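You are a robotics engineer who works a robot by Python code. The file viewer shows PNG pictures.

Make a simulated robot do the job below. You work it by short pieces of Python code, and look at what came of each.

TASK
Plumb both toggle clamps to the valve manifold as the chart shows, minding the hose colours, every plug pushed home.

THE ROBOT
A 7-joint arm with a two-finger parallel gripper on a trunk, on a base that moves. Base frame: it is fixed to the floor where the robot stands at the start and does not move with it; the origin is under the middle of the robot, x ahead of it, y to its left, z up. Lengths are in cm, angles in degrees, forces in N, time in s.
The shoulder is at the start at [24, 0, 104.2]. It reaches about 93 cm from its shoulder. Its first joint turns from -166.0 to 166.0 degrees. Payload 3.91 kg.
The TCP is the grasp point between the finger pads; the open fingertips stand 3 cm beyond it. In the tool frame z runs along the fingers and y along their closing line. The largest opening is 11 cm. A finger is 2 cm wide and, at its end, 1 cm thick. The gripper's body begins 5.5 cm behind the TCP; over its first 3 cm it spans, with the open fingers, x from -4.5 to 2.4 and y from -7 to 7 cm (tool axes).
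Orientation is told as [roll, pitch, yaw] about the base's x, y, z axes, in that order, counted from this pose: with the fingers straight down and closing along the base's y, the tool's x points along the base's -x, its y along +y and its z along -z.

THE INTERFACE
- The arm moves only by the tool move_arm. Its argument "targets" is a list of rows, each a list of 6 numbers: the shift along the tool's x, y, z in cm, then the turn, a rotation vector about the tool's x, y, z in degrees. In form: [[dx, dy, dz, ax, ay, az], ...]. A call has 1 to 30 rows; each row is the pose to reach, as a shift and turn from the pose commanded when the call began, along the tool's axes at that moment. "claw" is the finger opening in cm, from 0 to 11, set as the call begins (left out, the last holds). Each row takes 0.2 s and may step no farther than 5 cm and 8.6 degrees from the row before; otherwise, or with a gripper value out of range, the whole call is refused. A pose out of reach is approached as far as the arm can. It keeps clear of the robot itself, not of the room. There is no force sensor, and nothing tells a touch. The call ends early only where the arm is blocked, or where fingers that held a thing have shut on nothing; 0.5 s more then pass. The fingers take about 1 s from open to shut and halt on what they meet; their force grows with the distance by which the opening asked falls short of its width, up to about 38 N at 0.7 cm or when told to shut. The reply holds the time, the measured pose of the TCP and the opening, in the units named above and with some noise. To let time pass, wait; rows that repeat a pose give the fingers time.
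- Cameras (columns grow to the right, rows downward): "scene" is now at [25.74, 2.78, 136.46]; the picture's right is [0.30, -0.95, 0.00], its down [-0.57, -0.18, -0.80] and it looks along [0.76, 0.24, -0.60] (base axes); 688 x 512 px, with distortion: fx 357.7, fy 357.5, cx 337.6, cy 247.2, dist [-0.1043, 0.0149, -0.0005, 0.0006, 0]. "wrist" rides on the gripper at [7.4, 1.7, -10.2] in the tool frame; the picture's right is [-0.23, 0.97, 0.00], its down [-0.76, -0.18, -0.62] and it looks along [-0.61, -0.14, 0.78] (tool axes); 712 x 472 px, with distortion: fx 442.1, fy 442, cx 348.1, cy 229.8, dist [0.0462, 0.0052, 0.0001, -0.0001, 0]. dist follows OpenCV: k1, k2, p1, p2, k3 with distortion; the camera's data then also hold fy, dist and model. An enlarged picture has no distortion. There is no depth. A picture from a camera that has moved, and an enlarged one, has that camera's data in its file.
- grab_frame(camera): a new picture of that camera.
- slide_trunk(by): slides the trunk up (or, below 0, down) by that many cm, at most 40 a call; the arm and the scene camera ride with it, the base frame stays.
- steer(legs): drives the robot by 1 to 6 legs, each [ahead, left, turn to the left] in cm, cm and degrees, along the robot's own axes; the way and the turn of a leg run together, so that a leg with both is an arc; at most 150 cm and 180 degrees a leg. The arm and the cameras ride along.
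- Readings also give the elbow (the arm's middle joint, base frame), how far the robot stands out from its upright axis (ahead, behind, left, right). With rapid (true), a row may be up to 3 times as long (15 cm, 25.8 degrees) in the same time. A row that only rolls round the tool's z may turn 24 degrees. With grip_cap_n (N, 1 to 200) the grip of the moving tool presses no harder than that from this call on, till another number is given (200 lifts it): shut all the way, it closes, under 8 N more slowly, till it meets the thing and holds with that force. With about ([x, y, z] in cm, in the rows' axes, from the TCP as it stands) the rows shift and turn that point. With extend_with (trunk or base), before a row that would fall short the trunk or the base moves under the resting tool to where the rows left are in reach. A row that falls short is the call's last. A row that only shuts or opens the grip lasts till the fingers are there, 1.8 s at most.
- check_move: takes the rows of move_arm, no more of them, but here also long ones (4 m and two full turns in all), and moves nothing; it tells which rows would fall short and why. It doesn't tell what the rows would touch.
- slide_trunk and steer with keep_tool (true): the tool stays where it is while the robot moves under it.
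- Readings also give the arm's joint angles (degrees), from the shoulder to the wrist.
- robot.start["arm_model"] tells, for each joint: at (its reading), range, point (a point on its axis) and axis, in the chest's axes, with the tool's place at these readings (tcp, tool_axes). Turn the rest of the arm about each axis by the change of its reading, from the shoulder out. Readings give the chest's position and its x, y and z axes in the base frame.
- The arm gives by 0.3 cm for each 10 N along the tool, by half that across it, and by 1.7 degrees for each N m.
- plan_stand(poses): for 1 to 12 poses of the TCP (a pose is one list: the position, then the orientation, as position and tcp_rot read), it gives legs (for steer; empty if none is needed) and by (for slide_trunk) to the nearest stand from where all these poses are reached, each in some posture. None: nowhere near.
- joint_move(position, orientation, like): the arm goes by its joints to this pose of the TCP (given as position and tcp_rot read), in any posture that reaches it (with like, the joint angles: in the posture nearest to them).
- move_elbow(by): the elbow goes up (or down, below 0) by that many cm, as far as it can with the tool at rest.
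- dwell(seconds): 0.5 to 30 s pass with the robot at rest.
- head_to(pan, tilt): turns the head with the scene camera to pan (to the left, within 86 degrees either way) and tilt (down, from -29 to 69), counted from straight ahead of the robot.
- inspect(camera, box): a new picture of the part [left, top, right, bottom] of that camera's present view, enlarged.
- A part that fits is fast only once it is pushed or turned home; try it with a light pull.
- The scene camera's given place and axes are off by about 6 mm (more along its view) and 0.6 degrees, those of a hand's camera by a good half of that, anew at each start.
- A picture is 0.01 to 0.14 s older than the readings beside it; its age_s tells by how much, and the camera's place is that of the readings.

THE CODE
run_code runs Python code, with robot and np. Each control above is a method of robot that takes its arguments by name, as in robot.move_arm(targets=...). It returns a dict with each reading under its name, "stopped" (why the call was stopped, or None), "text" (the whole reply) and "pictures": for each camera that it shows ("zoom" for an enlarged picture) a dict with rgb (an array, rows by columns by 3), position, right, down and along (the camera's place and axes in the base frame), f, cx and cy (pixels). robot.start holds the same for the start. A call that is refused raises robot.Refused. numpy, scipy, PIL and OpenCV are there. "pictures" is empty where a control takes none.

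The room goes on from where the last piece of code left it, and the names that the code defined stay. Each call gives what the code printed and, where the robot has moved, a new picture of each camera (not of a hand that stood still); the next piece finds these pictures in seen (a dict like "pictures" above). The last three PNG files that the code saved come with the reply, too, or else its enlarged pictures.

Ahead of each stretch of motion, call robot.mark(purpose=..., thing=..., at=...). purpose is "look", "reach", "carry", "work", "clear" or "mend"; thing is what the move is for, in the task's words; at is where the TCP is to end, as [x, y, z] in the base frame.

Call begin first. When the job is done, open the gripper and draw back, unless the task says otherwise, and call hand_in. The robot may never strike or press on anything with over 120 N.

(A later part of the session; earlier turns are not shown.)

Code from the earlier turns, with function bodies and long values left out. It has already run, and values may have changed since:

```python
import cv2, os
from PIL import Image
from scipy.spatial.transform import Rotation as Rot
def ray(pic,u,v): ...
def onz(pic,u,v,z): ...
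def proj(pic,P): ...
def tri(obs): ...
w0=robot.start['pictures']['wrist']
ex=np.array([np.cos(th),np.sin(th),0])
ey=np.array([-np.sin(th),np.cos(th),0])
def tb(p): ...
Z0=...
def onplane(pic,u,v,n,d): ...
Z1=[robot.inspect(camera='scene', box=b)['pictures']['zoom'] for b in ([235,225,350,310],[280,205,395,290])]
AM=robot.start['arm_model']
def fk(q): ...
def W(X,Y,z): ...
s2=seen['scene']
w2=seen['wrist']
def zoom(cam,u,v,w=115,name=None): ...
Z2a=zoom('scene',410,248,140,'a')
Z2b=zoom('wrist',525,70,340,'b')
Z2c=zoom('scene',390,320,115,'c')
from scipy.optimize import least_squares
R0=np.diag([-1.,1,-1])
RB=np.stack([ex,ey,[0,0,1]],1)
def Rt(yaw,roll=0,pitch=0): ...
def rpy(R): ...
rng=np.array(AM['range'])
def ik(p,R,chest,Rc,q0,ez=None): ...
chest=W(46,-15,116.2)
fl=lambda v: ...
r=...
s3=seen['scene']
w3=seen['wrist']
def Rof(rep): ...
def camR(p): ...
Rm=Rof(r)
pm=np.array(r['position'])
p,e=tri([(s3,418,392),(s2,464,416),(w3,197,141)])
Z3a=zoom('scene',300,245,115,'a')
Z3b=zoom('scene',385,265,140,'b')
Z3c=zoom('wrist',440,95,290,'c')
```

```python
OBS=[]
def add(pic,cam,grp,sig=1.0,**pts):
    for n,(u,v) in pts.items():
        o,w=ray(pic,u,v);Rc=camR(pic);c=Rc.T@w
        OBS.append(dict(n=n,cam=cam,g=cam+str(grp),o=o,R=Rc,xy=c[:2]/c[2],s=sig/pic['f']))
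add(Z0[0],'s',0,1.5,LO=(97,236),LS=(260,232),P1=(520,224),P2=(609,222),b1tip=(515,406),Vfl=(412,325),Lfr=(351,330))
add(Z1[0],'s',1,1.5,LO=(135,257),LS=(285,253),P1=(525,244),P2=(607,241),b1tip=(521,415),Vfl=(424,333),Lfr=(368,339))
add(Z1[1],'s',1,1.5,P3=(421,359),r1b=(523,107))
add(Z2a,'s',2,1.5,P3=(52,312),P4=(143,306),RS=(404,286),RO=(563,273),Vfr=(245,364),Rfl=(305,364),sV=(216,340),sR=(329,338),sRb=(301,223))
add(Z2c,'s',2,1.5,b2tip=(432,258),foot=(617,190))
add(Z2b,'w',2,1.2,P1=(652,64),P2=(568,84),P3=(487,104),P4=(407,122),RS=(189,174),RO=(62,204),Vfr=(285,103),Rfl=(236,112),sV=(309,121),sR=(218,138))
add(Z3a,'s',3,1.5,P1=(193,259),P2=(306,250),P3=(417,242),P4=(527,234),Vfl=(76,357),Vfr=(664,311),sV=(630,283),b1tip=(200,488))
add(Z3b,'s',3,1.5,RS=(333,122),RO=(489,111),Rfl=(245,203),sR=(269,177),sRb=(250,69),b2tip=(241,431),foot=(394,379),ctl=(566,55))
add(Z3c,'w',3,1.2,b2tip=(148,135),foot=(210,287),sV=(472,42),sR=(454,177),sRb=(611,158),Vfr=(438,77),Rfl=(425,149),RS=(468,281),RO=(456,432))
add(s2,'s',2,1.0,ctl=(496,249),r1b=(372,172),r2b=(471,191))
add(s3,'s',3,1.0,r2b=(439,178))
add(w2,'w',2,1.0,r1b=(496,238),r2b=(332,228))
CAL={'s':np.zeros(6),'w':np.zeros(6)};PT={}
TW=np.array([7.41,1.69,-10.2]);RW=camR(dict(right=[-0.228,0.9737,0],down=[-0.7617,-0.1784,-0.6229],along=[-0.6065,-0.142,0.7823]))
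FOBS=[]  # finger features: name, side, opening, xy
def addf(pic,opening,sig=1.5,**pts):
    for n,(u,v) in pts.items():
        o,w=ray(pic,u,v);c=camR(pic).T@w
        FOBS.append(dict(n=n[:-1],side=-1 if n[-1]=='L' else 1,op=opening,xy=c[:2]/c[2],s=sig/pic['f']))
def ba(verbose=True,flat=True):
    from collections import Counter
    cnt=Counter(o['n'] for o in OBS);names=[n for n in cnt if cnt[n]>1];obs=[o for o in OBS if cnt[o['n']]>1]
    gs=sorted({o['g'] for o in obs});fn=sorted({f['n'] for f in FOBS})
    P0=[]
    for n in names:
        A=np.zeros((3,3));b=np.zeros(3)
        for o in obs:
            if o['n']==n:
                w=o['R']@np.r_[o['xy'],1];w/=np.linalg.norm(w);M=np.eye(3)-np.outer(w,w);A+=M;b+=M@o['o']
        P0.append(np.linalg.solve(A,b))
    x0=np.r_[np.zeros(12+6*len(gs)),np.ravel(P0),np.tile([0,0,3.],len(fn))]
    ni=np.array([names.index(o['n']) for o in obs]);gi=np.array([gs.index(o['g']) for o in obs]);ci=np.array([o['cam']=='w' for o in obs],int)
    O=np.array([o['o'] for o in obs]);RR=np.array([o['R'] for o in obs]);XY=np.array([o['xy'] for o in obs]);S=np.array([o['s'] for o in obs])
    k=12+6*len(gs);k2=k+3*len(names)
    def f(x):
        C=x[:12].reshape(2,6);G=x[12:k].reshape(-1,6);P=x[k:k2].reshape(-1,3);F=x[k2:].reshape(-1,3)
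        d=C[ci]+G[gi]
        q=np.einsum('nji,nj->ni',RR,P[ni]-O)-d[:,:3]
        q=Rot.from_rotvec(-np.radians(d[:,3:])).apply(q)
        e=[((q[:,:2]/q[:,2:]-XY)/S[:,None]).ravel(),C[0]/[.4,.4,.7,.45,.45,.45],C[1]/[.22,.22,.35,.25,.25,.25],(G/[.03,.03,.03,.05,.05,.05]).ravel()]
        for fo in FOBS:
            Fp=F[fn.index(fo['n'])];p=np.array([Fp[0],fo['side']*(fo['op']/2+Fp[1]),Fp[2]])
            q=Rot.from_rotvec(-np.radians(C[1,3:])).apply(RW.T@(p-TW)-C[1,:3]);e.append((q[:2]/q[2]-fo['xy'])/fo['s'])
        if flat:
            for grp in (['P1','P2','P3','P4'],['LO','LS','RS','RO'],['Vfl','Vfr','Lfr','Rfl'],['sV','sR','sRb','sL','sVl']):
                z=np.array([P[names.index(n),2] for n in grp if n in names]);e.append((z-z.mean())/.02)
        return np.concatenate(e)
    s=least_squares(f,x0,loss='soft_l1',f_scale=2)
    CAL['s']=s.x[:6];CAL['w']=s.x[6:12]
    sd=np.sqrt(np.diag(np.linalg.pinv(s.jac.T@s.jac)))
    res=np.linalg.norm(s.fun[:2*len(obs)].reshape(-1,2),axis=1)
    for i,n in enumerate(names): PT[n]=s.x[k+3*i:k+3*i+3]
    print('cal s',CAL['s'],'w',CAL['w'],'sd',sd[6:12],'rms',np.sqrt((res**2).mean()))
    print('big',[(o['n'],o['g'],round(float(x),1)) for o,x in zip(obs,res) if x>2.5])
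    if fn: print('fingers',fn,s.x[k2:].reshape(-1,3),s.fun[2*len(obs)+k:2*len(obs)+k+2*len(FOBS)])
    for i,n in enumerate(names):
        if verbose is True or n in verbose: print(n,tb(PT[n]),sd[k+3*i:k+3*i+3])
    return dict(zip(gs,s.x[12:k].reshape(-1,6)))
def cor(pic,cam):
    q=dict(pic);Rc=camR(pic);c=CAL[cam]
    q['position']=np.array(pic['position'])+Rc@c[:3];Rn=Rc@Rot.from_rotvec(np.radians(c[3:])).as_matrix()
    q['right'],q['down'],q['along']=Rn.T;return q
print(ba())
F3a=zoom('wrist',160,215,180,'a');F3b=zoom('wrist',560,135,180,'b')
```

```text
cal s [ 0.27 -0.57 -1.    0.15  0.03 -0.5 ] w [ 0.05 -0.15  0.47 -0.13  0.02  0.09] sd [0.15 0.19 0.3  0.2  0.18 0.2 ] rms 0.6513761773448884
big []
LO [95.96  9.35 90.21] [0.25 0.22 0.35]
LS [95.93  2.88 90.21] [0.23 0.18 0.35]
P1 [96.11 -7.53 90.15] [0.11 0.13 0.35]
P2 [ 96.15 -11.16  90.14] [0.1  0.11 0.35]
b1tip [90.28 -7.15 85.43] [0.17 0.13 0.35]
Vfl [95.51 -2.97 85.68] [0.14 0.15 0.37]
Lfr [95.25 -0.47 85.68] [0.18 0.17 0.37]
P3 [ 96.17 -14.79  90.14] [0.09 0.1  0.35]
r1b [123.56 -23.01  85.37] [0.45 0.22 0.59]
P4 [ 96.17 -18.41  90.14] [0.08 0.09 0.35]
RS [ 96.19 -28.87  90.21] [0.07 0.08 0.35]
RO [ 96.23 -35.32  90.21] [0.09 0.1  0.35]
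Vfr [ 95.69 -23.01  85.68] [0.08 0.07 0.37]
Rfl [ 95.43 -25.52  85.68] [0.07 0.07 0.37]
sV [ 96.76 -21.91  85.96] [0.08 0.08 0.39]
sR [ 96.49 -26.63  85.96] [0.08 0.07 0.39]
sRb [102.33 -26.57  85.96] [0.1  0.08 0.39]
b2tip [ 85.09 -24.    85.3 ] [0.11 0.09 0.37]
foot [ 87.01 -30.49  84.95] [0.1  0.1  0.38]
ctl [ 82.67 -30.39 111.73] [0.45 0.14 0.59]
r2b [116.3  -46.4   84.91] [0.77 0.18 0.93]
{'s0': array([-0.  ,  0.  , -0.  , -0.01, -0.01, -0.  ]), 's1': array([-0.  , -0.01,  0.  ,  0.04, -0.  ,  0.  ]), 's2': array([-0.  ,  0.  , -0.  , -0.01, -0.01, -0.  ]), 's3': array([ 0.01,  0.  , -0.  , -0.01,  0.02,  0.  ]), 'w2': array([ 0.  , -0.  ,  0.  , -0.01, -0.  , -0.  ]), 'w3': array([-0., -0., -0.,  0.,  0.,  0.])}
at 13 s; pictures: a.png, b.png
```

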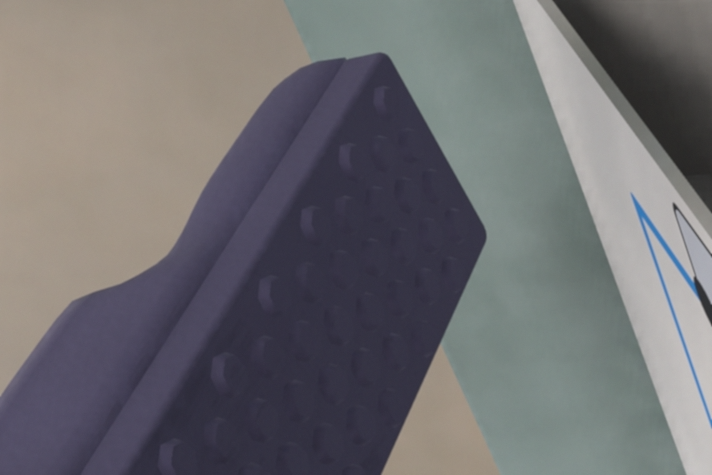

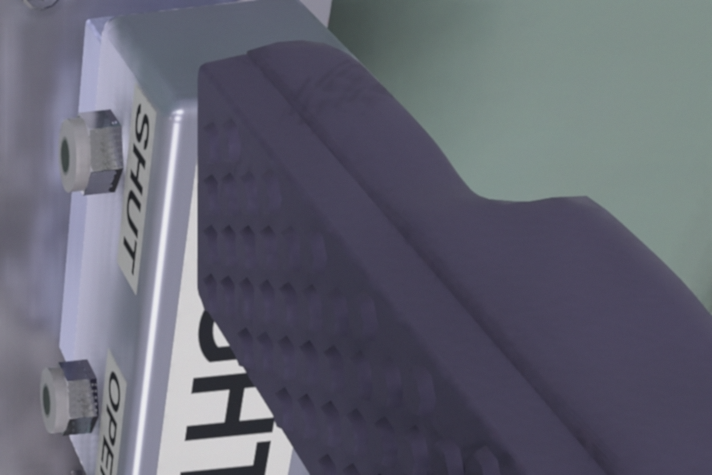

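```python
addf(F3a,10.99,2.5,nL=(387,52),fL=(488,237));addf(F3b,10.99,2.5,nR=(198,65),fR=(198,297))
ba(['b2tip','RO','foot','P4']);
c=cor(Z3b,'s');d=cor(Z3c,'w');e2=cor(Z2c,'s')
for n,o in dict(sh=[(c,208,437),(d,140,97),(e2,392,267)],back=[(c,131,454),(d,117,7),(e2,295,287)],tip=[(c,241,431),(d,148,135),(e2,432,258)]).items():
    p,e=tri(o);print(n,tb(p),np.round(e,2))
from scipy.interpolate import PchipInterpolator
CMD={'p':W(85,-18,118),'R':Rt(-83)}
def mkrows(wps,v=3.5,w=7.5):
    # wps: list of (world position, world rotation); smooth path through them
    P=[CMD['p']]+[np.array(a,float) for a,b in wps];Rs=[CMD['R']]+[b for a,b in wps]
    dr=[Rot.from_matrix(Rs[i].T@Rs[i+1]).as_rotvec() for i in range(len(wps))]
    seg=[max(np.linalg.norm(P[i+1]-P[i])/v,np.degrees(np.linalg.norm(dr[i]))/w,1e-3) for i in range(len(wps))]
    s=np.r_[0,np.cumsum(seg)];fp=PchipInterpolator(s,np.array(P)@RB)
    n=max(1,int(np.ceil(s[-1]*1.15)))
    while True:
        t=np.arange(1,n+1)/n;t=t-0.35*np.sin(2*np.pi*t)/(2*np.pi);out=[]
        for u in t*s[-1]:
            i=min(np.searchsorted(s,u,side='right')-1,len(wps)-1)
            out.append((RB@fp(u),Rs[i]@Rot.from_rotvec(dr[i]*(u-s[i])/seg[i]).as_matrix()))
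        A=[(P[0],Rs[0])]+out
        if all(np.linalg.norm(A[i+1][0]-A[i][0])<4.95 and np.degrees(Rot.from_matrix(A[i][1].T@A[i+1][1]).magnitude())<8.5 for i in range(n)): return out
        n+=1
def rel(poses): return [fl(np.r_[CMD['R'].T@(p-CMD['p']),np.degrees(Rot.from_matrix(CMD['R'].T@R).as_rotvec())]) for p,R in poses]
def bang(R): return Rot.from_matrix(RB.T@R@R0).as_euler('xyz',degrees=True)
def show(r): print('t',r['clock'],'pos',tb(np.array(r['position'])),'cmd',tb(CMD['p']),'ang',bang(Rof(r)),'w',r['gripper_width'],'q',r['joint angles'],'elbow',tb(np.array(r['elbow'])),'chest z',r['chest position'][2],'STOP' if r['stopped'] else '',r['stopped'] or '')
def go(wps,claw=None,v=3.5,w=7.0,**kw):
    global LAST
    out=mkrows(wps,v,w)
    while out:
        part,out=out[:30],out[30:]
        if claw is not None: kw['claw']=claw
        LAST=robot.move_arm(targets=rel(part),**kw)
        CMD['p'],CMD['R']=part[-1]
        if LAST['stopped'] or np.linalg.norm(np.array(LAST['position'])-CMD['p'])>1.0:
            print('!!',LAST['text']);show(LAST);raise RuntimeError('short')
    show(LAST);return LAST
def chk(wps): print(robot.check_move(targets=rel(wps))['text'])
chk([(W(84.8,-21,93),Rt(-83)),(W(84.8,-21,88),Rt(-83)),(W(88,-24,94),Rt(-45)),(W(92,-35,92.7),Rt(0))])
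```

```text
cal s [ 0.26 -0.58 -1.    0.15  0.03 -0.48] w [ 0.05 -0.15  0.47 -0.13  0.01  0.11] sd [0.15 0.18 0.3  0.2  0.18 0.1 ] rms 0.6513239066980542
big []
fingers ['f', 'n'] [[-0.02 -0.4   1.82]
 [ 1.73 -0.39  1.89]] [-0.03 -0.15  0.02  0.11  0.03  0.13 -0.02 -0.1 ]
P4 [ 96.18 -18.41  90.15] [0.08 0.09 0.35]
RO [ 96.23 -35.32  90.21] [0.08 0.1  0.35]
b2tip [ 85.09 -24.    85.3 ] [0.11 0.08 0.37]
foot [ 87.01 -30.49  84.95] [0.1  0.1  0.38]
sh [ 84.93 -22.64  85.33] [0.04 0.04 0.07]
back [ 84.46 -19.53  85.42] [0.01 0.03 0.05]
tip [ 85.08 -23.97  85.38] [0.04 0.02 0.03]
every row is in reach
at 13 s; pictures: scene, wrist
```

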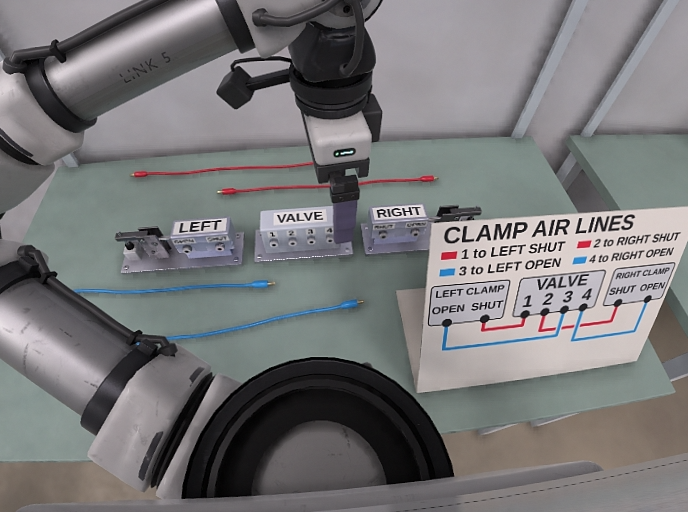

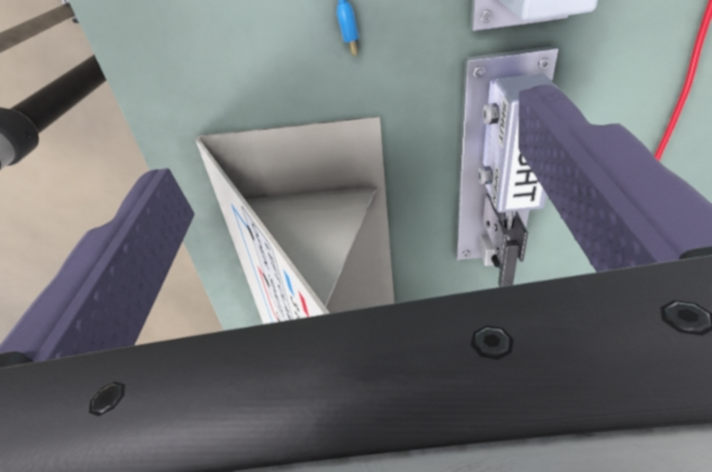

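```python
def dirv(yaw): return W(np.cos(np.radians(yaw)),np.sin(np.radians(yaw)),0)
UP=np.array([0,0,1.])
g=W(84.92,-22.64,85.35)-1.45*dirv(-82)
robot.mark(purpose='reach', thing='blue hose, right plug', at=fl(g+2.45*UP))
go([(g+7*UP,Rt(-82))],claw=3.6,v=4)
w4=robot.grab_frame(camera='wrist')['pictures']['wrist']
Z4a=zoom('wrist',350,150,240,'a');Z4b=zoom('wrist',600,150,220,'b');Z4c=zoom('scene',350,285,115,'c')
```

```text
t 14.9 pos [ 84.79 -21.38  92.37] cmd [ 84.72 -21.2   92.35] ang [  0.1   0.  -82.1] w 3.62 q [-59.3, 91.8, 97.4, 143.0, -85.1, -84.1, -2.1] elbow [ 77.56  14.03 116.73] chest z 116.17
at 15 s; pictures: scene, wrist, a.png, b.png, c.png
```

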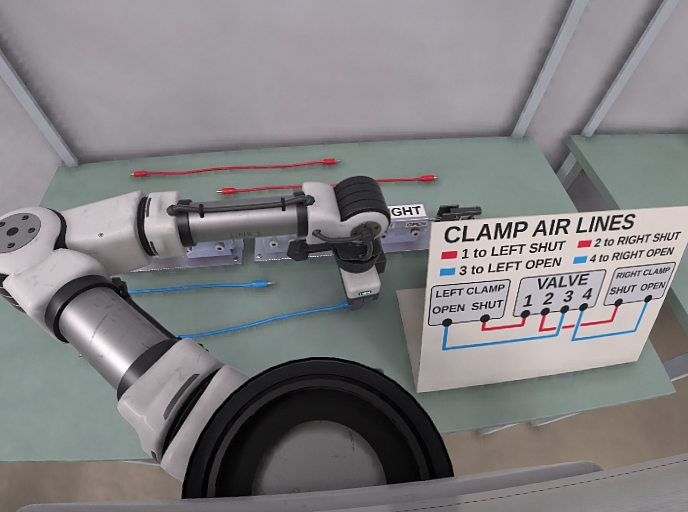

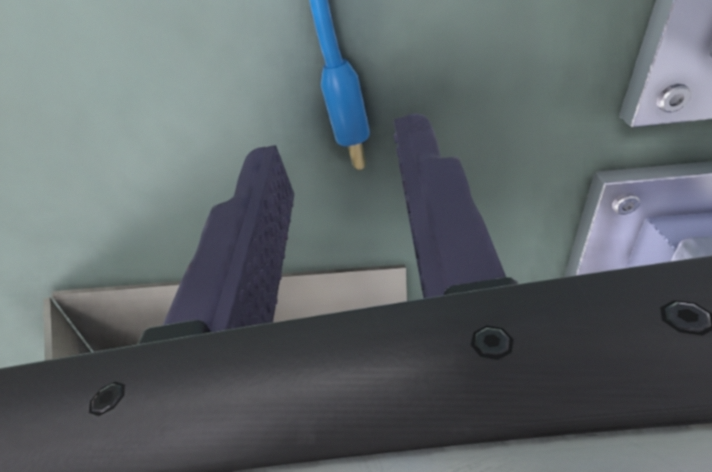

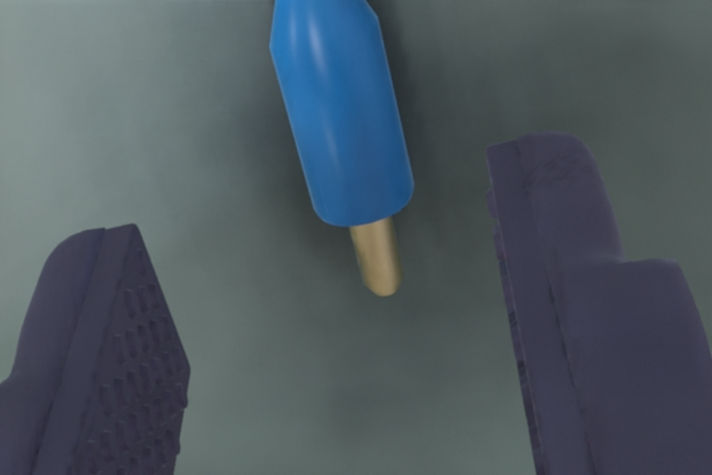

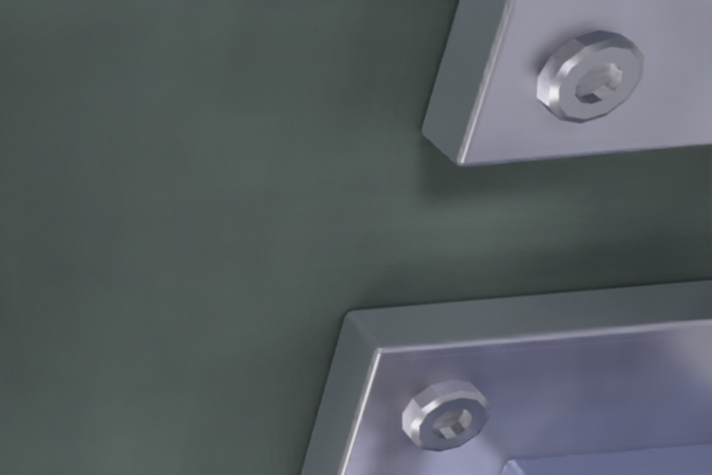

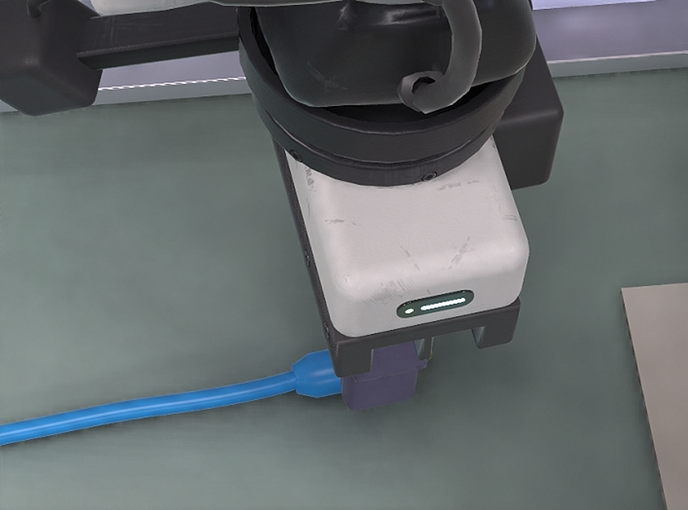

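```python
add(Z4b,'w',4,2.0,Vfr=(460,164),Rfl=(379,349),sV=(601,82),sR=(454,423))
add(Z4a,'w',4,3.0,b2tip=(386,294))
add(w4,'w',4,1.0,foot=(405,266))
add(Z4c,'s',4,1.5,foot=(621,288))
addf(Z4a,3.61,2.0,nL=(136,223),fL=(191,370),nR=(486,146))
ba()
c=cor(Z4b,'w')
for n,(u,v) in dict(Vfr=(422,131),Rfl=(347,311)).items():
    o,w=ray(c,u,v);P=PT[n];t=((P-o)[:2]@w[:2])/(w[:2]@w[:2]);print('table',tb(o+t*w))
for n,o in dict(sh=[(cor(Z3b,'s'),208,437),(cor(Z3c,'w'),140,97),(cor(Z2c,'s'),392,267),(cor(Z4a,'w'),364,200)],back=[(cor(Z3b,'s'),131,454),(cor(Z3c,'w'),117,7),(cor(Z2c,'s'),295,287),(cor(w4,'w'),334,62)]).items():
    p,e=tri(o);print(n,tb(p),np.round(e,2))
```

```text
cal s [ 0.28 -0.66 -0.48  0.23  0.07 -0.46] w [ 0.28 -0.12  0.83 -0.05 -0.02  0.11] sd [0.04 0.17 0.26 0.12 0.1  0.09] rms 0.7228813963010317
big []
fingers ['f', 'n'] [[-0.97  0.08  3.19]
 [ 0.94  0.1   3.27]] [ 0.03 -0.19  0.    0.02  0.13 -0.06 -0.01 -0.32  0.03 -0.04  0.13  0.33 -0.01  0.27]
LO [96.04  9.1  90.42] [0.2  0.16 0.29]
LS [96.    2.68 90.42] [0.19 0.14 0.29]
P1 [96.19 -7.67 90.35] [0.08 0.1  0.29]
P2 [ 96.22 -11.27  90.34] [0.07 0.09 0.29]
b1tip [90.45 -7.28 85.61] [0.13 0.11 0.3 ]
Vfl [95.59 -3.14 85.93] [0.11 0.11 0.29]
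Lfr [95.32 -0.65 85.93] [0.15 0.12 0.29]
P3 [ 96.24 -14.87  90.35] [0.07 0.08 0.29]
r1b [123.18 -23.04  85.79] [0.38 0.19 0.48]
P4 [ 96.24 -18.44  90.34] [0.07 0.08 0.29]
RS [ 96.24 -28.8   90.42] [0.07 0.07 0.29]
RO [ 96.27 -35.17  90.42] [0.07 0.07 0.29]
Vfr [ 95.75 -22.99  85.92] [0.06 0.07 0.29]
Rfl [ 95.47 -25.51  85.93] [0.06 0.07 0.29]
sV [ 96.8  -21.9   86.27] [0.06 0.07 0.29]
sR [ 96.53 -26.57  86.27] [0.06 0.07 0.29]
sRb [102.29 -26.51  86.27] [0.08 0.07 0.29]
b2tip [ 85.27 -23.99  85.58] [0.06 0.07 0.31]
foot [ 87.19 -30.43  85.08] [0.06 0.08 0.31]
ctl [ 82.9  -30.35 111.61] [0.43 0.13 0.57]
r2b [115.99 -46.1   85.35] [0.69 0.14 0.84]
table [ 95.77 -22.97  84.96]
table [ 95.47 -25.51  84.99]
sh [ 85.13 -22.66  85.45] [0.03 0.04 0.04 0.07]
back [ 84.68 -19.58  85.54] [0.02 0.04 0.04 0.05]
at 15 s; pictures: none, as the robot has not moved
```

```python
ZT=84.97;ZG=88.33
def off(): return np.array(LAST['position'])-CMD['p']
def grip(w,n=1,**kw):
    global LAST
    LAST=robot.move_arm(targets=[[0]*6]*n,claw=w,**kw);show(LAST);return LAST
g=W(85.13,-22.66,ZG)-1.45*dirv(-82)
go([(g-off(),Rt(-82))],v=2)
G5=zoom('wrist',350,205,240,'a')
grip(0)
Z5=zoom('wrist',350,205,240,'b')
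```

```text
t 15.9 pos [ 84.8  -21.02  88.4 ] cmd [ 84.86 -21.05  88.31] ang [  0.    0.  -82.1] w 3.62 q [-59.2, 88.9, 104.4, 141.7, -77.9, -82.0, -1.7] elbow [ 77.65  14.17 114.54] chest z 116.16  
t 16.6 pos [ 84.8  -21.02  88.39] cmd [ 84.86 -21.05  88.31] ang [  0.    0.  -82.1] w 1.24 q [-59.2, 88.9, 104.4, 141.7, -77.9, -82.0, -1.7] elbow [ 77.65  14.17 114.54] chest z 116.16
at 17 s; pictures: scene, wrist, a.png, b.png
```

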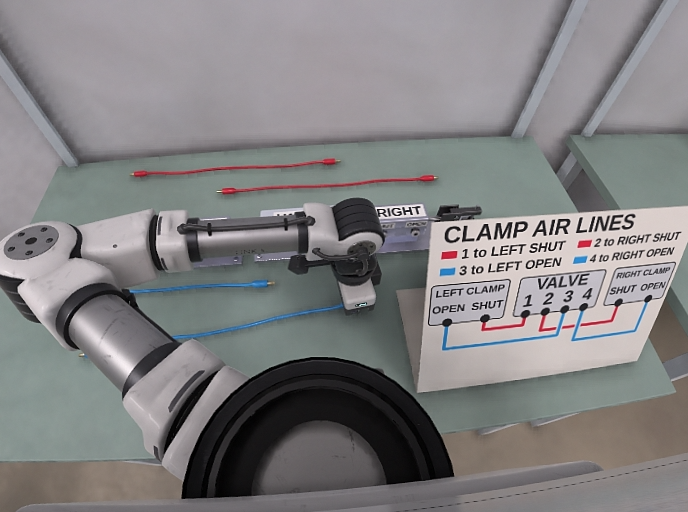

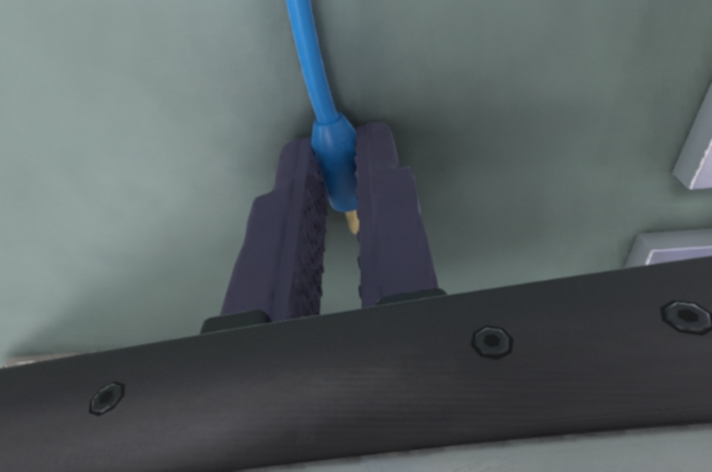

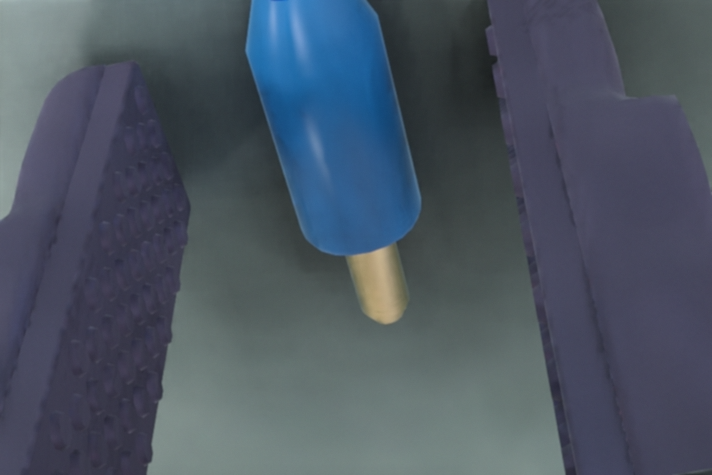

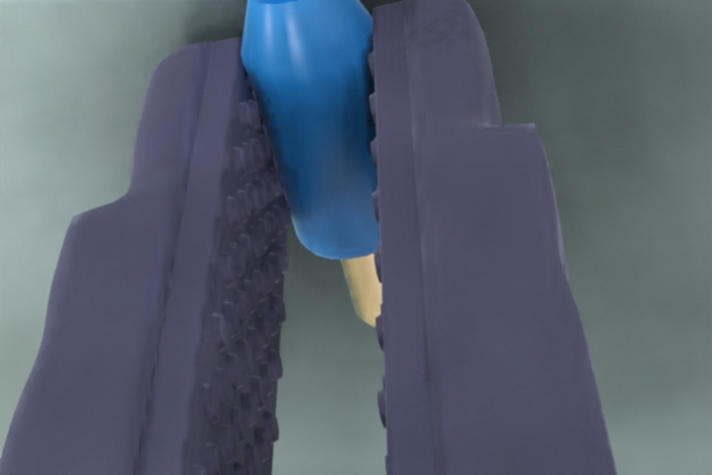

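```python
def intool(pic,u,v,rep,y=0):
    Rm=Rof(rep);pm=np.array(rep['position']);p=onplane(cor(pic,'w'),u,v,Rm[:,1],Rm[:,1]@pm+y);return Rm.T@(p-pm)
print('tip pred',proj(cor(G5,'w'),PT['b2tip']),'seen 387,322',G5['f'])
print('tip in tool',Rof(LAST).T@(PT['b2tip']-np.array(LAST['position'])))
RI=Rt(0.35)
robot.mark(purpose='carry', thing='blue hose plug to RIGHT OPEN', at=fl(W(92.2,-35.17,93.2)))
go([(W(85.3,-21.3,91.5),Rt(-77)),(W(90,-26,94),Rt(-35)),(W(92.2,-35.17,93.22),RI)])
w6=robot.grab_frame(camera='wrist')['pictures']['wrist']
Z6=zoom('wrist',350,235,240,'a');Z6b=zoom('wrist',540,190,260,'b');Z6c=zoom('scene',405,250,115,'c')
```

```text
tip pred [387.26 322.85] seen 387,322 1316.1
tip in tool [-3.01  0.06  2.81]
t 19.9 pos [ 92.24 -35.08  93.23] cmd [ 92.2  -35.17  93.22] ang [-0.3 -0.2  0.4] w 1.24 q [-32.2, 88.8, 93.4, 121.5, -87.0, -87.5, -90.2] elbow [ 88.47   1.1  115.11] chest z 116.36
at 20 s; pictures: scene, wrist, a.png, b.png, c.png
```

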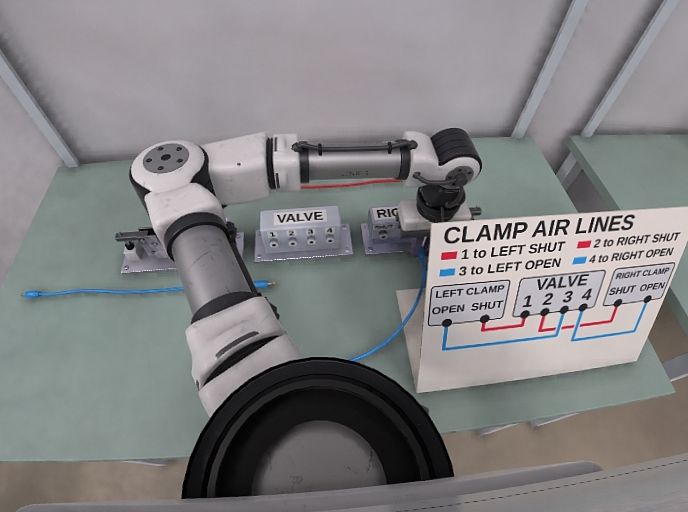

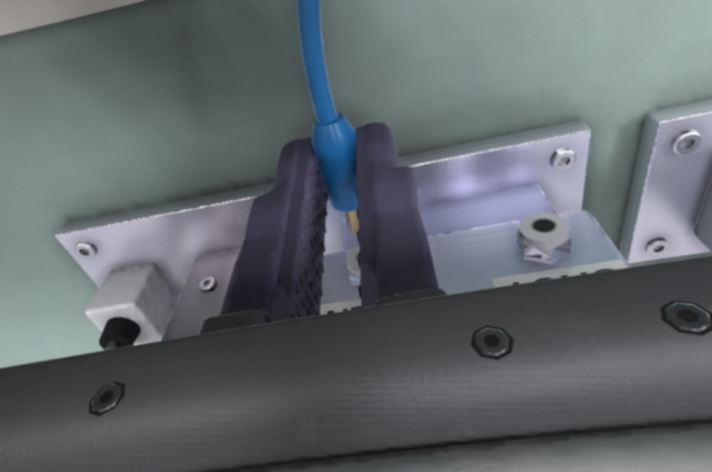

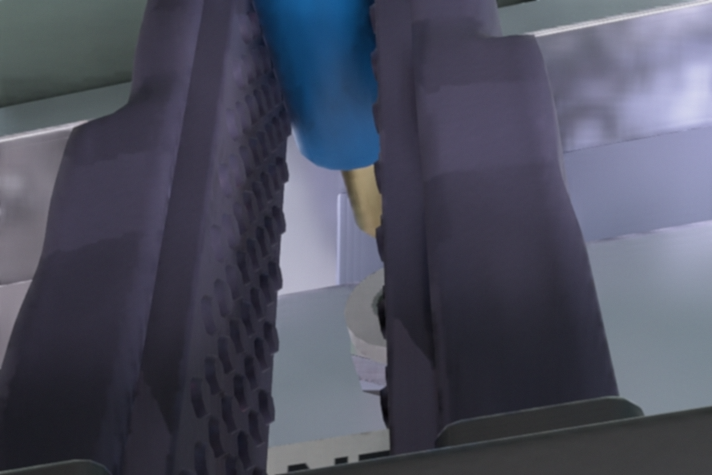

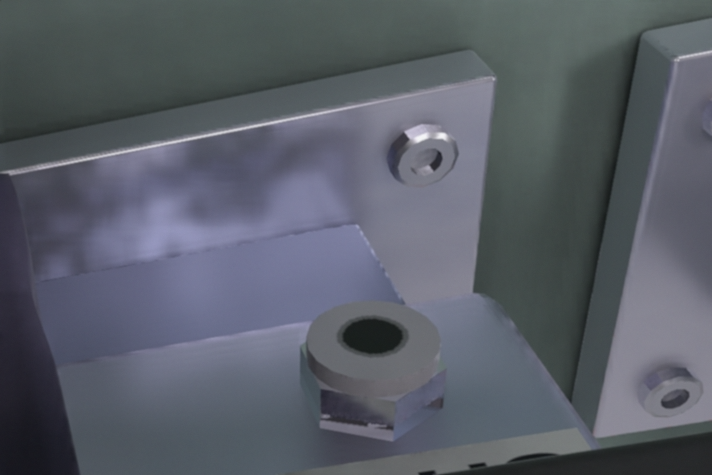

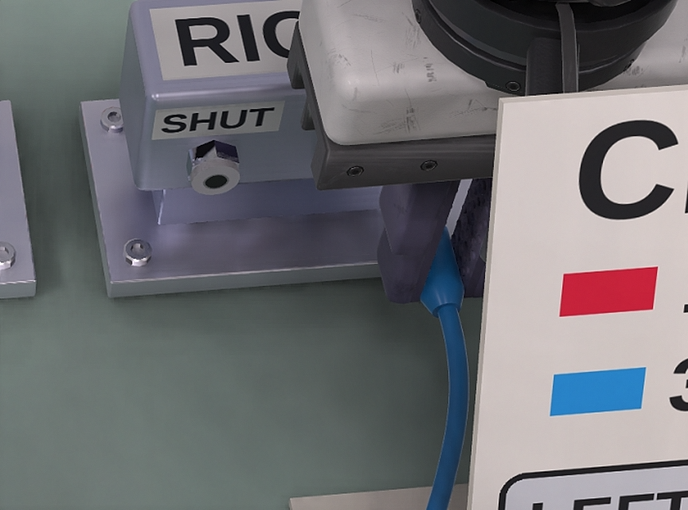

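```python
print('RS pred',proj(cor(Z6b,'w'),PT['RS']))
add(Z6b,'w',6,1.5,RS=(372.5,335.5),sR=(426,161),Rfl=(494,78),Vfr=(675,59))
add(Z6c,'s',6,1.5,RS=(216,181),sR=(137,249),Rfl=(107,284),sRb=(112,116))
G=ba(['RO','RS','P4','Rfl','b2tip']);print(G['w6'])
c=cor(Z6b,'w')
print('port dia',np.linalg.norm(onplane(c,307,341,ex,PT['RS']@ex)-onplane(c,440,337,ex,PT['RS']@ex)),'hole',np.linalg.norm(onplane(c,342,337,ex,PT['RS']@ex)-onplane(c,403,334,ex,PT['RS']@ex)))
def circ(c0,ax,r,n=40):
    ax=ax/np.linalg.norm(ax);a=np.cross(ax,UP);a/=np.linalg.norm(a);b=np.cross(ax,a);t=np.linspace(0,2*np.pi,n,endpoint=False)
    return c0+r*(np.outer(np.cos(t),a)+np.outer(np.sin(t),b))
def draw(pic,cam,sets,name):
    im=pic['rgb'].copy();c=cor(pic,cam)
    for P,col in sets:
        for u,v in np.atleast_2d(proj(c,P)):
            if abs(u)<3000 and abs(v)<3000: cv2.circle(im,(int(round(u)),int(round(v))),1,col,-1)
    Image.fromarray(im).save(name+'.png')
AX=dirv(0.35)
def plugpts(tip,d): return np.vstack([circ(tip-1.33*d,d,.7),circ(tip-.25*d,d,.25,16),circ(tip-3.75*d,d,.7),circ(tip-4.45*d,d,.38,20),[tip]])
def tipw(rep,tt): return np.array(rep['position'])+Rof(rep)@tt
TT=Rt(-82.1).T@(PT['b2tip']-W(84.8,-21.02,88.39));print(TT);TT[1]=0
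draw(Z6,'w',[(circ(PT['RO'],AX,.8),(255,0,0)),(circ(PT['RO'],AX,.36),(255,0,0)),(plugpts(tipw(LAST,TT),-Rof(LAST)[:,0]),(0,255,0))],'a')
draw(Z6c,'s',[(circ(PT['RS'],AX,.8),(255,0,0)),(plugpts(tipw(LAST,TT),-Rof(LAST)[:,0]),(0,255,0))],'b')
draw(G5,'w',[(plugpts(PT['b2tip'],dirv(-82)),(0,255,0))],'c')
print(tb(tipw(LAST,TT)-PT['RO']))
```

```text
RS pred [387.44 339.12]
cal s [ 0.29 -0.7  -0.53  0.2   0.12 -0.45] w [ 0.3  -0.06  0.74 -0.09 -0.1   0.08] sd [0.03 0.16 0.22 0.09 0.09 0.08] rms 0.7968972606398195
big []
fingers ['f', 'n'] [[-0.97  0.07  3.07]
 [ 0.94  0.1   3.17]] [ 0.09 -0.24 -0.01 -0.05  0.1  -0.03 -0.06 -0.22 -0.15 -0.02  0.05  0.32 -0.07  0.29]
P4 [ 96.3  -18.53  90.3 ] [0.07 0.06 0.27]
RS [ 96.27 -28.9   90.4 ] [0.05 0.04 0.27]
RO [ 96.33 -35.3   90.4 ] [0.06 0.05 0.27]
Rfl [ 95.57 -25.65  85.82] [0.04 0.04 0.27]
b2tip [ 85.27 -24.06  85.59] [0.06 0.06 0.29]
[ 0.03 -0.   -0.02  0.01  0.03  0.  ]
port dia 1.579988978081065 hole 0.7296453070964927
[-3.07  0.04  2.8 ]
[-1.01  0.23  0.05]
at 20 s; pictures: a.png, b.png, c.png
```

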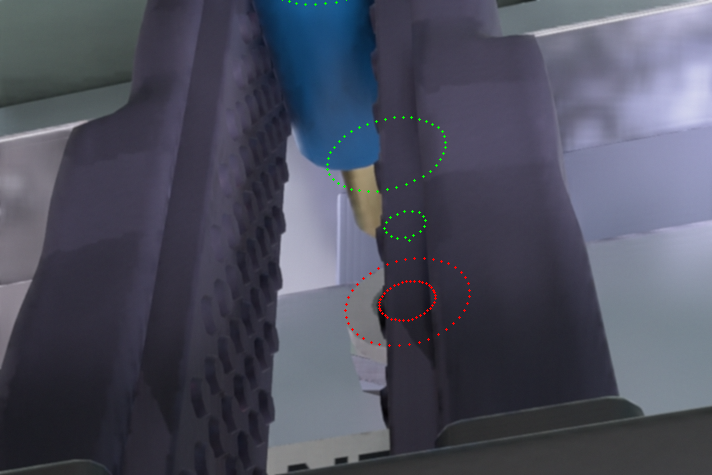

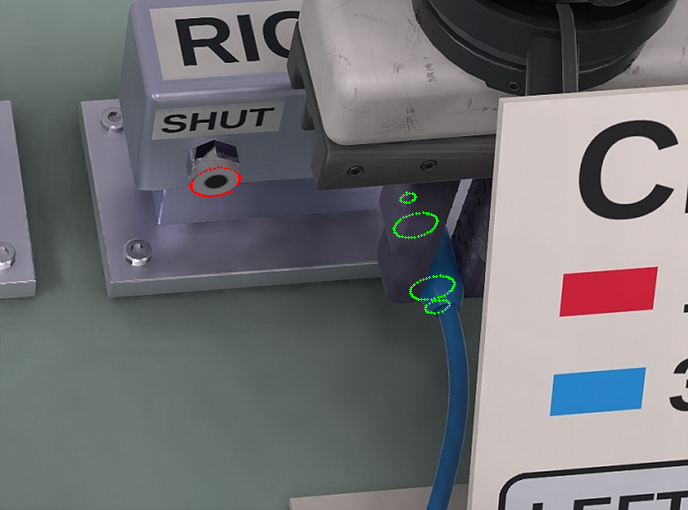

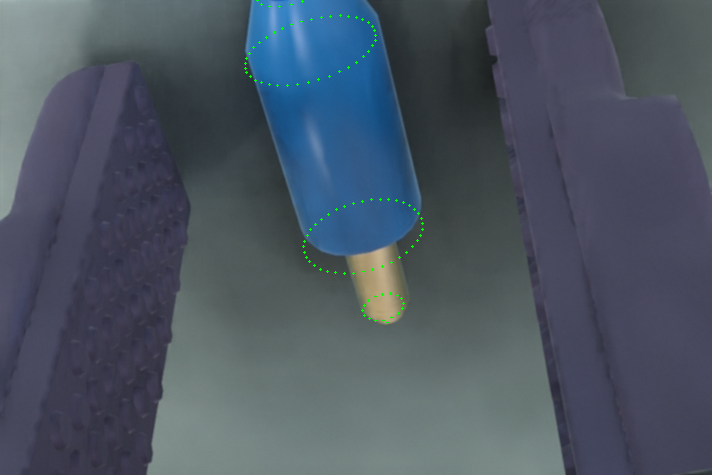

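```python
def toolof(pic):
    R=camR(pic)@RW.T;return np.array(pic['position'])-R@TW,R
for n,p in dict(w4=w4,Z4a=Z4a,Z4b=Z4b,G5=G5,Z5=Z5,w6=w6,Z6=Z6,Z6b=Z6b,seen=seen['wrist']).items():
    a,b=toolof(p);print(n,tb(a),bang(b))
for i in range(3):
    r=robot.grab_frame(camera='wrist');a,b=toolof(r['pictures']['wrist']);print(tb(a),bang(b));
print(r['text'])
Z7=zoom('wrist',350,235,240);Z7b=zoom('wrist',540,190,260,'b')
```

```text
w4 [ 84.77 -21.44  92.41] [  0.07  -0.03 -82.01]
Z4a [ 84.77 -21.44  92.41] [  0.07  -0.03 -82.01]
Z4b [ 84.77 -21.44  92.41] [  0.07  -0.03 -82.01]
G5 [ 84.85 -21.16  88.37] [  0.06   0.03 -82.12]
Z5 [ 84.85 -21.17  88.37] [  0.06   0.02 -82.13]
w6 [ 92.22 -35.33  93.23] [-0.35 -0.14  0.5 ]
Z6 [ 92.22 -35.33  93.23] [-0.35 -0.14  0.5 ]
Z6b [ 92.22 -35.33  93.23] [-0.35 -0.14  0.5 ]
seen [ 92.22 -35.33  93.23] [-0.35 -0.14  0.5 ]
[ 92.22 -35.33  93.23] [-0.35 -0.14  0.5 ]
[ 92.22 -35.33  93.23] [-0.35 -0.14  0.5 ]
[ 92.22 -35.33  93.23] [-0.35 -0.14  0.5 ]
taken
at 20 s; pictures: b.png
```

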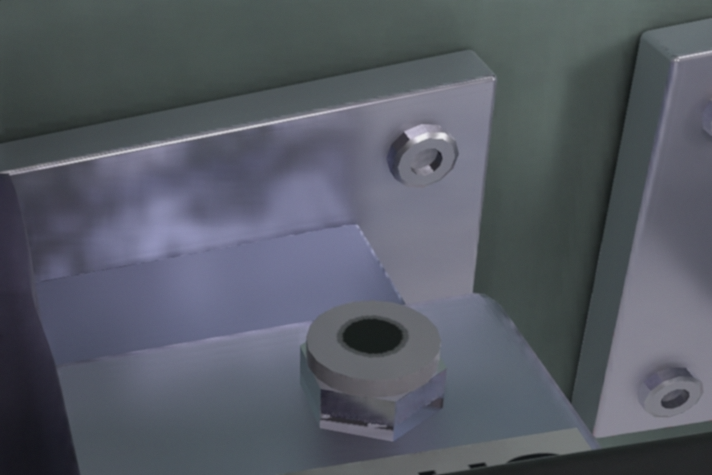

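```python
a,b=toolof(G5);TT=b.T@(PT['b2tip']-a);print(TT);TT[1]=0;TT[0]-=0.04
def plugpts(tip,d): return np.vstack([circ(tip-1.55*d,d,.68),circ(tip-.25*d,d,.27,16),circ(tip-3.85*d,d,.7),circ(tip-4.45*d,d,.38,20),[tip]])
def tipw(pic,tt): a,b=toolof(pic);return a+b@tt
def over(pic,port,tt,name,cam='w',tp=None):
    tp=pic if tp is None else tp
    draw(pic,cam,[(circ(PT[port],AX,.8),(255,0,0)),(circ(PT[port],AX,.36),(255,0,0)),(plugpts(tipw(tp,tt),-toolof(tp)[1][:,0]),(0,255,0))],name)
    print('tip - port',tb(tipw(tp,tt)-PT[port]),'ang',bang(toolof(tp)[1]),'tool-cmd',tb(toolof(tp)[0]-CMD['p']))
Z7=zoom('wrist',350,195,280);over(Z7,'RO',TT,'a');over(Z6c,'RO',TT,'b','s',Z7)
```

```text
[-2.92  0.01  2.78]
tip - port [-1.13 -0.02  0.06] ang [-0.35 -0.14  0.5 ] tool-cmd [ 0.02 -0.16  0.01]
tip - port [-1.13 -0.02  0.06] ang [-0.35 -0.14  0.5 ] tool-cmd [ 0.02 -0.16  0.01]
at 20 s; pictures: a.png, b.png
```

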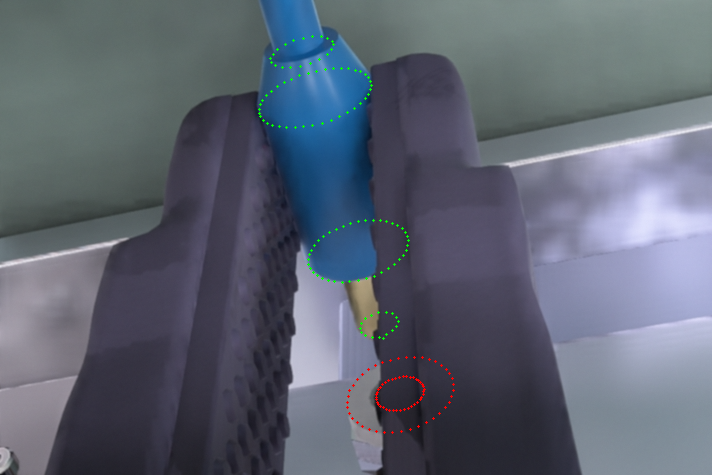

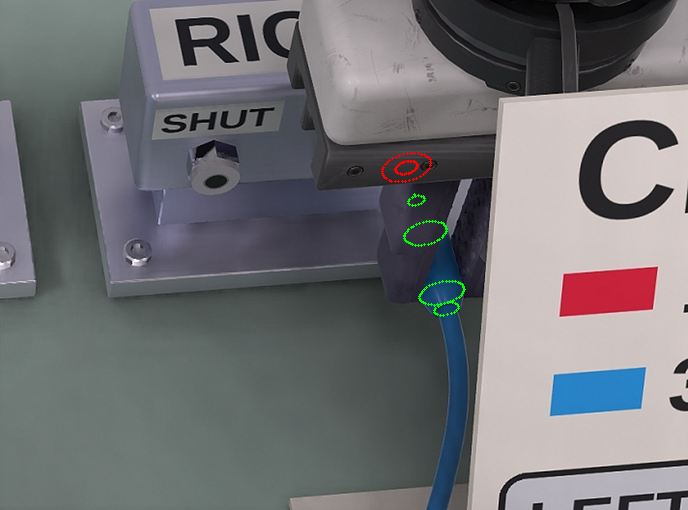

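```python
robot.mark(purpose='work', thing='push blue hose plug home in RIGHT OPEN', at=fl(CMD['p']+2.8*AX))
go([(CMD['p']+1.0*AX-0.04*UP,RI),(CMD['p']+2.1*AX-0.04*UP,RI)],v=0.6)
Z8=zoom('wrist',350,195,280);over(Z8,'RO',TT,'a')
```

```text
t 21.3 pos [ 93.87 -35.1   93.05] cmd [ 94.3  -35.16  93.18] ang [-0.3  0.5  0.3] w 1.24 q [-31.8, 89.4, 93.6, 118.1, -88.2, -86.9, -87.0] elbow [ 88.3    0.93 115.43] chest z 116.08  
tip - port [ 0.63  0.1  -0.2 ] ang [-0.3   0.34  0.42] tool-cmd [-0.3  -0.05 -0.19]
at 21 s; pictures: scene, wrist, a.png
```

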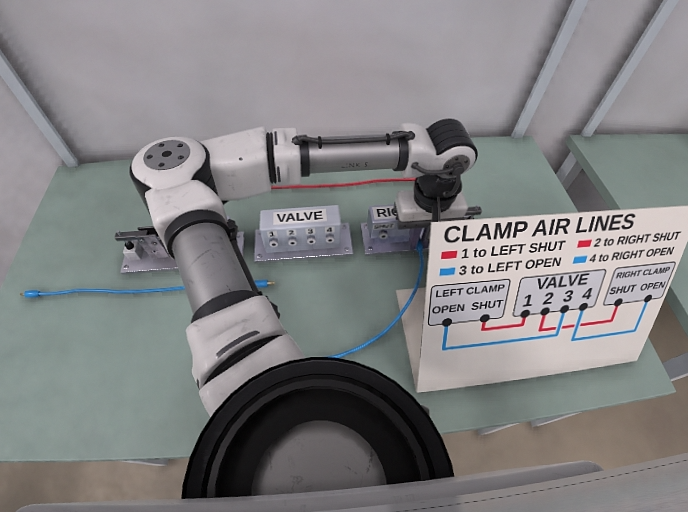

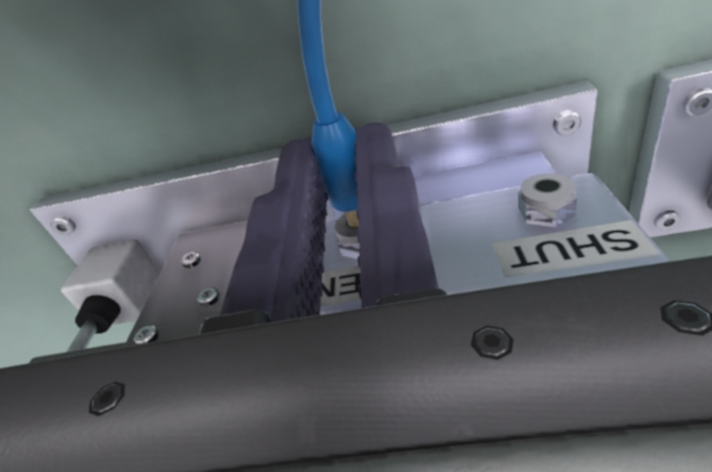

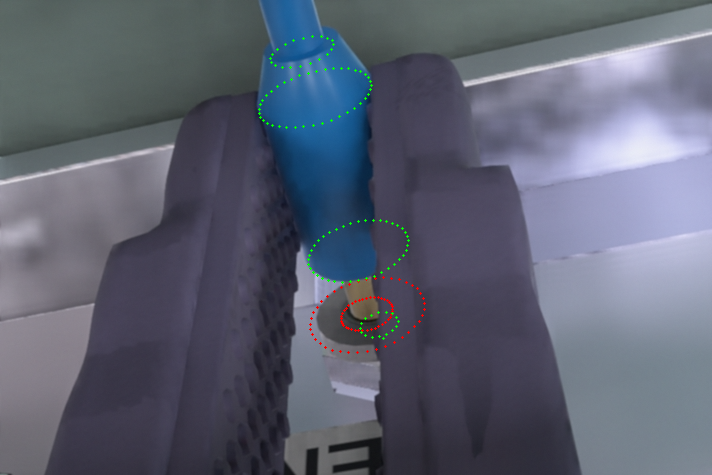

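```python
go([(CMD['p']+1.0*AX,RI)],v=0.5)
Z9=zoom('wrist',350,195,280);over(Z9,'RO',TT,'a')
Z9b=zoom('wrist',540,160,260);print(proj(cor(Z9b,'w'),[PT['RS'],PT['sR']]));Image.fromarray(Z9b['rgb']).save('b.png')
```

```text
t 22.2 pos [ 94.63 -35.13  93.07] cmd [ 95.3  -35.15  93.18] ang [-0.2  1.   0.2] w 1.24 q [-31.5, 89.2, 93.4, 116.5, -88.8, -87.2, -85.6] elbow [ 88.83   0.3  115.5 ] chest z 116.09  
tip - port [ 1.17  0.13 -0.12] ang [-0.19  0.98  0.26] tool-cmd [-0.72 -0.02 -0.07]
[[375.02 274.88]
 [433.08 115.01]]
at 22 s; pictures: scene, wrist, a.png, b.png
```

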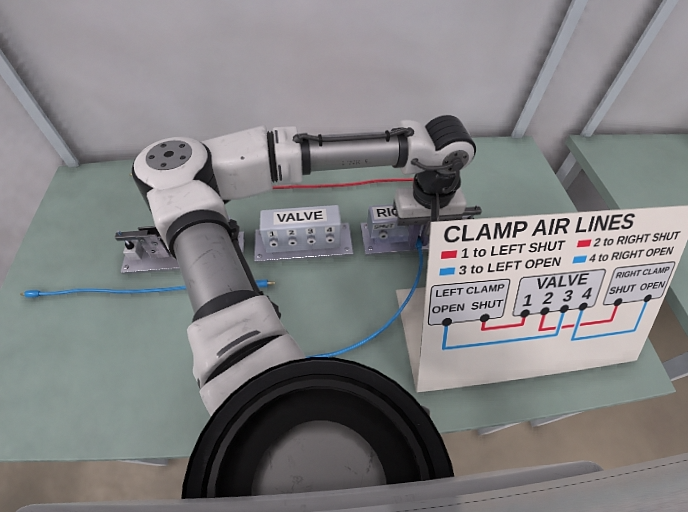

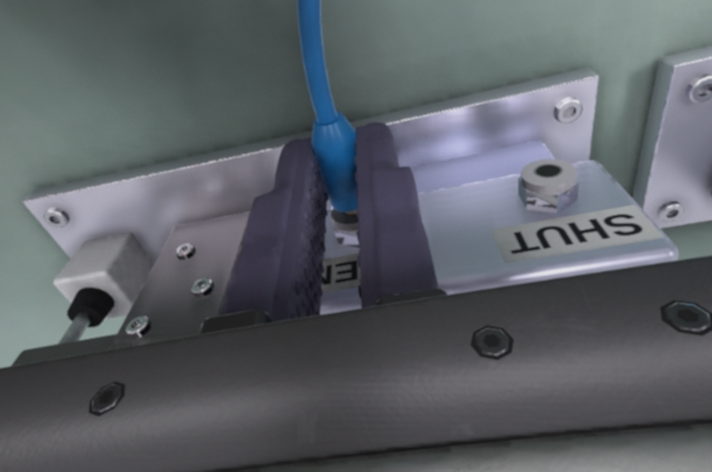

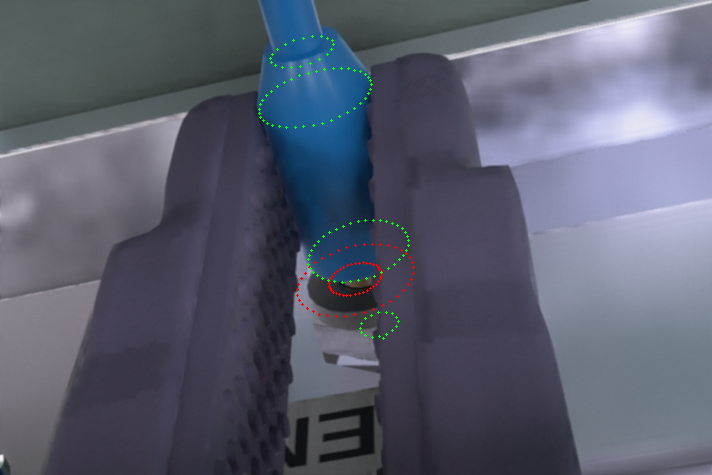

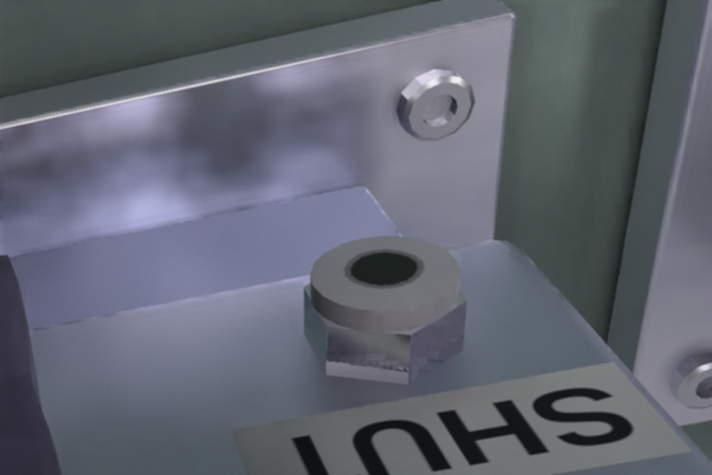

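```python
go([(CMD['p']+0.55*AX,Rt(0.35,0,-0.5))],v=0.4)
Z10=zoom('wrist',350,195,280);over(Z10,'RO',TT,'a')
Z10b=zoom('wrist',540,160,260);print(proj(cor(Z10b,'w'),[PT['RS'],PT['sR']]));Image.fromarray(Z10b['rgb']).save('b.png')
zoom('wrist',345,215,120,'c');
```

```text
t 22.7 pos [ 94.9  -35.17  93.01] cmd [ 95.85 -35.15  93.18] ang [0.4 0.9 0.1] w 1.24 q [-31.1, 89.4, 93.5, 115.7, -88.8, -87.5, -85.1] elbow [ 88.85   0.28 115.58] chest z 116.09  
tip - port [ 1.54  0.15 -0.21] ang [0.33 0.87 0.1 ] tool-cmd [-0.9  -0.02 -0.17]
[[375.9  247.9 ]
 [431.47  89.68]]
at 23 s; pictures: scene, wrist, a.png, b.png, c.png
```

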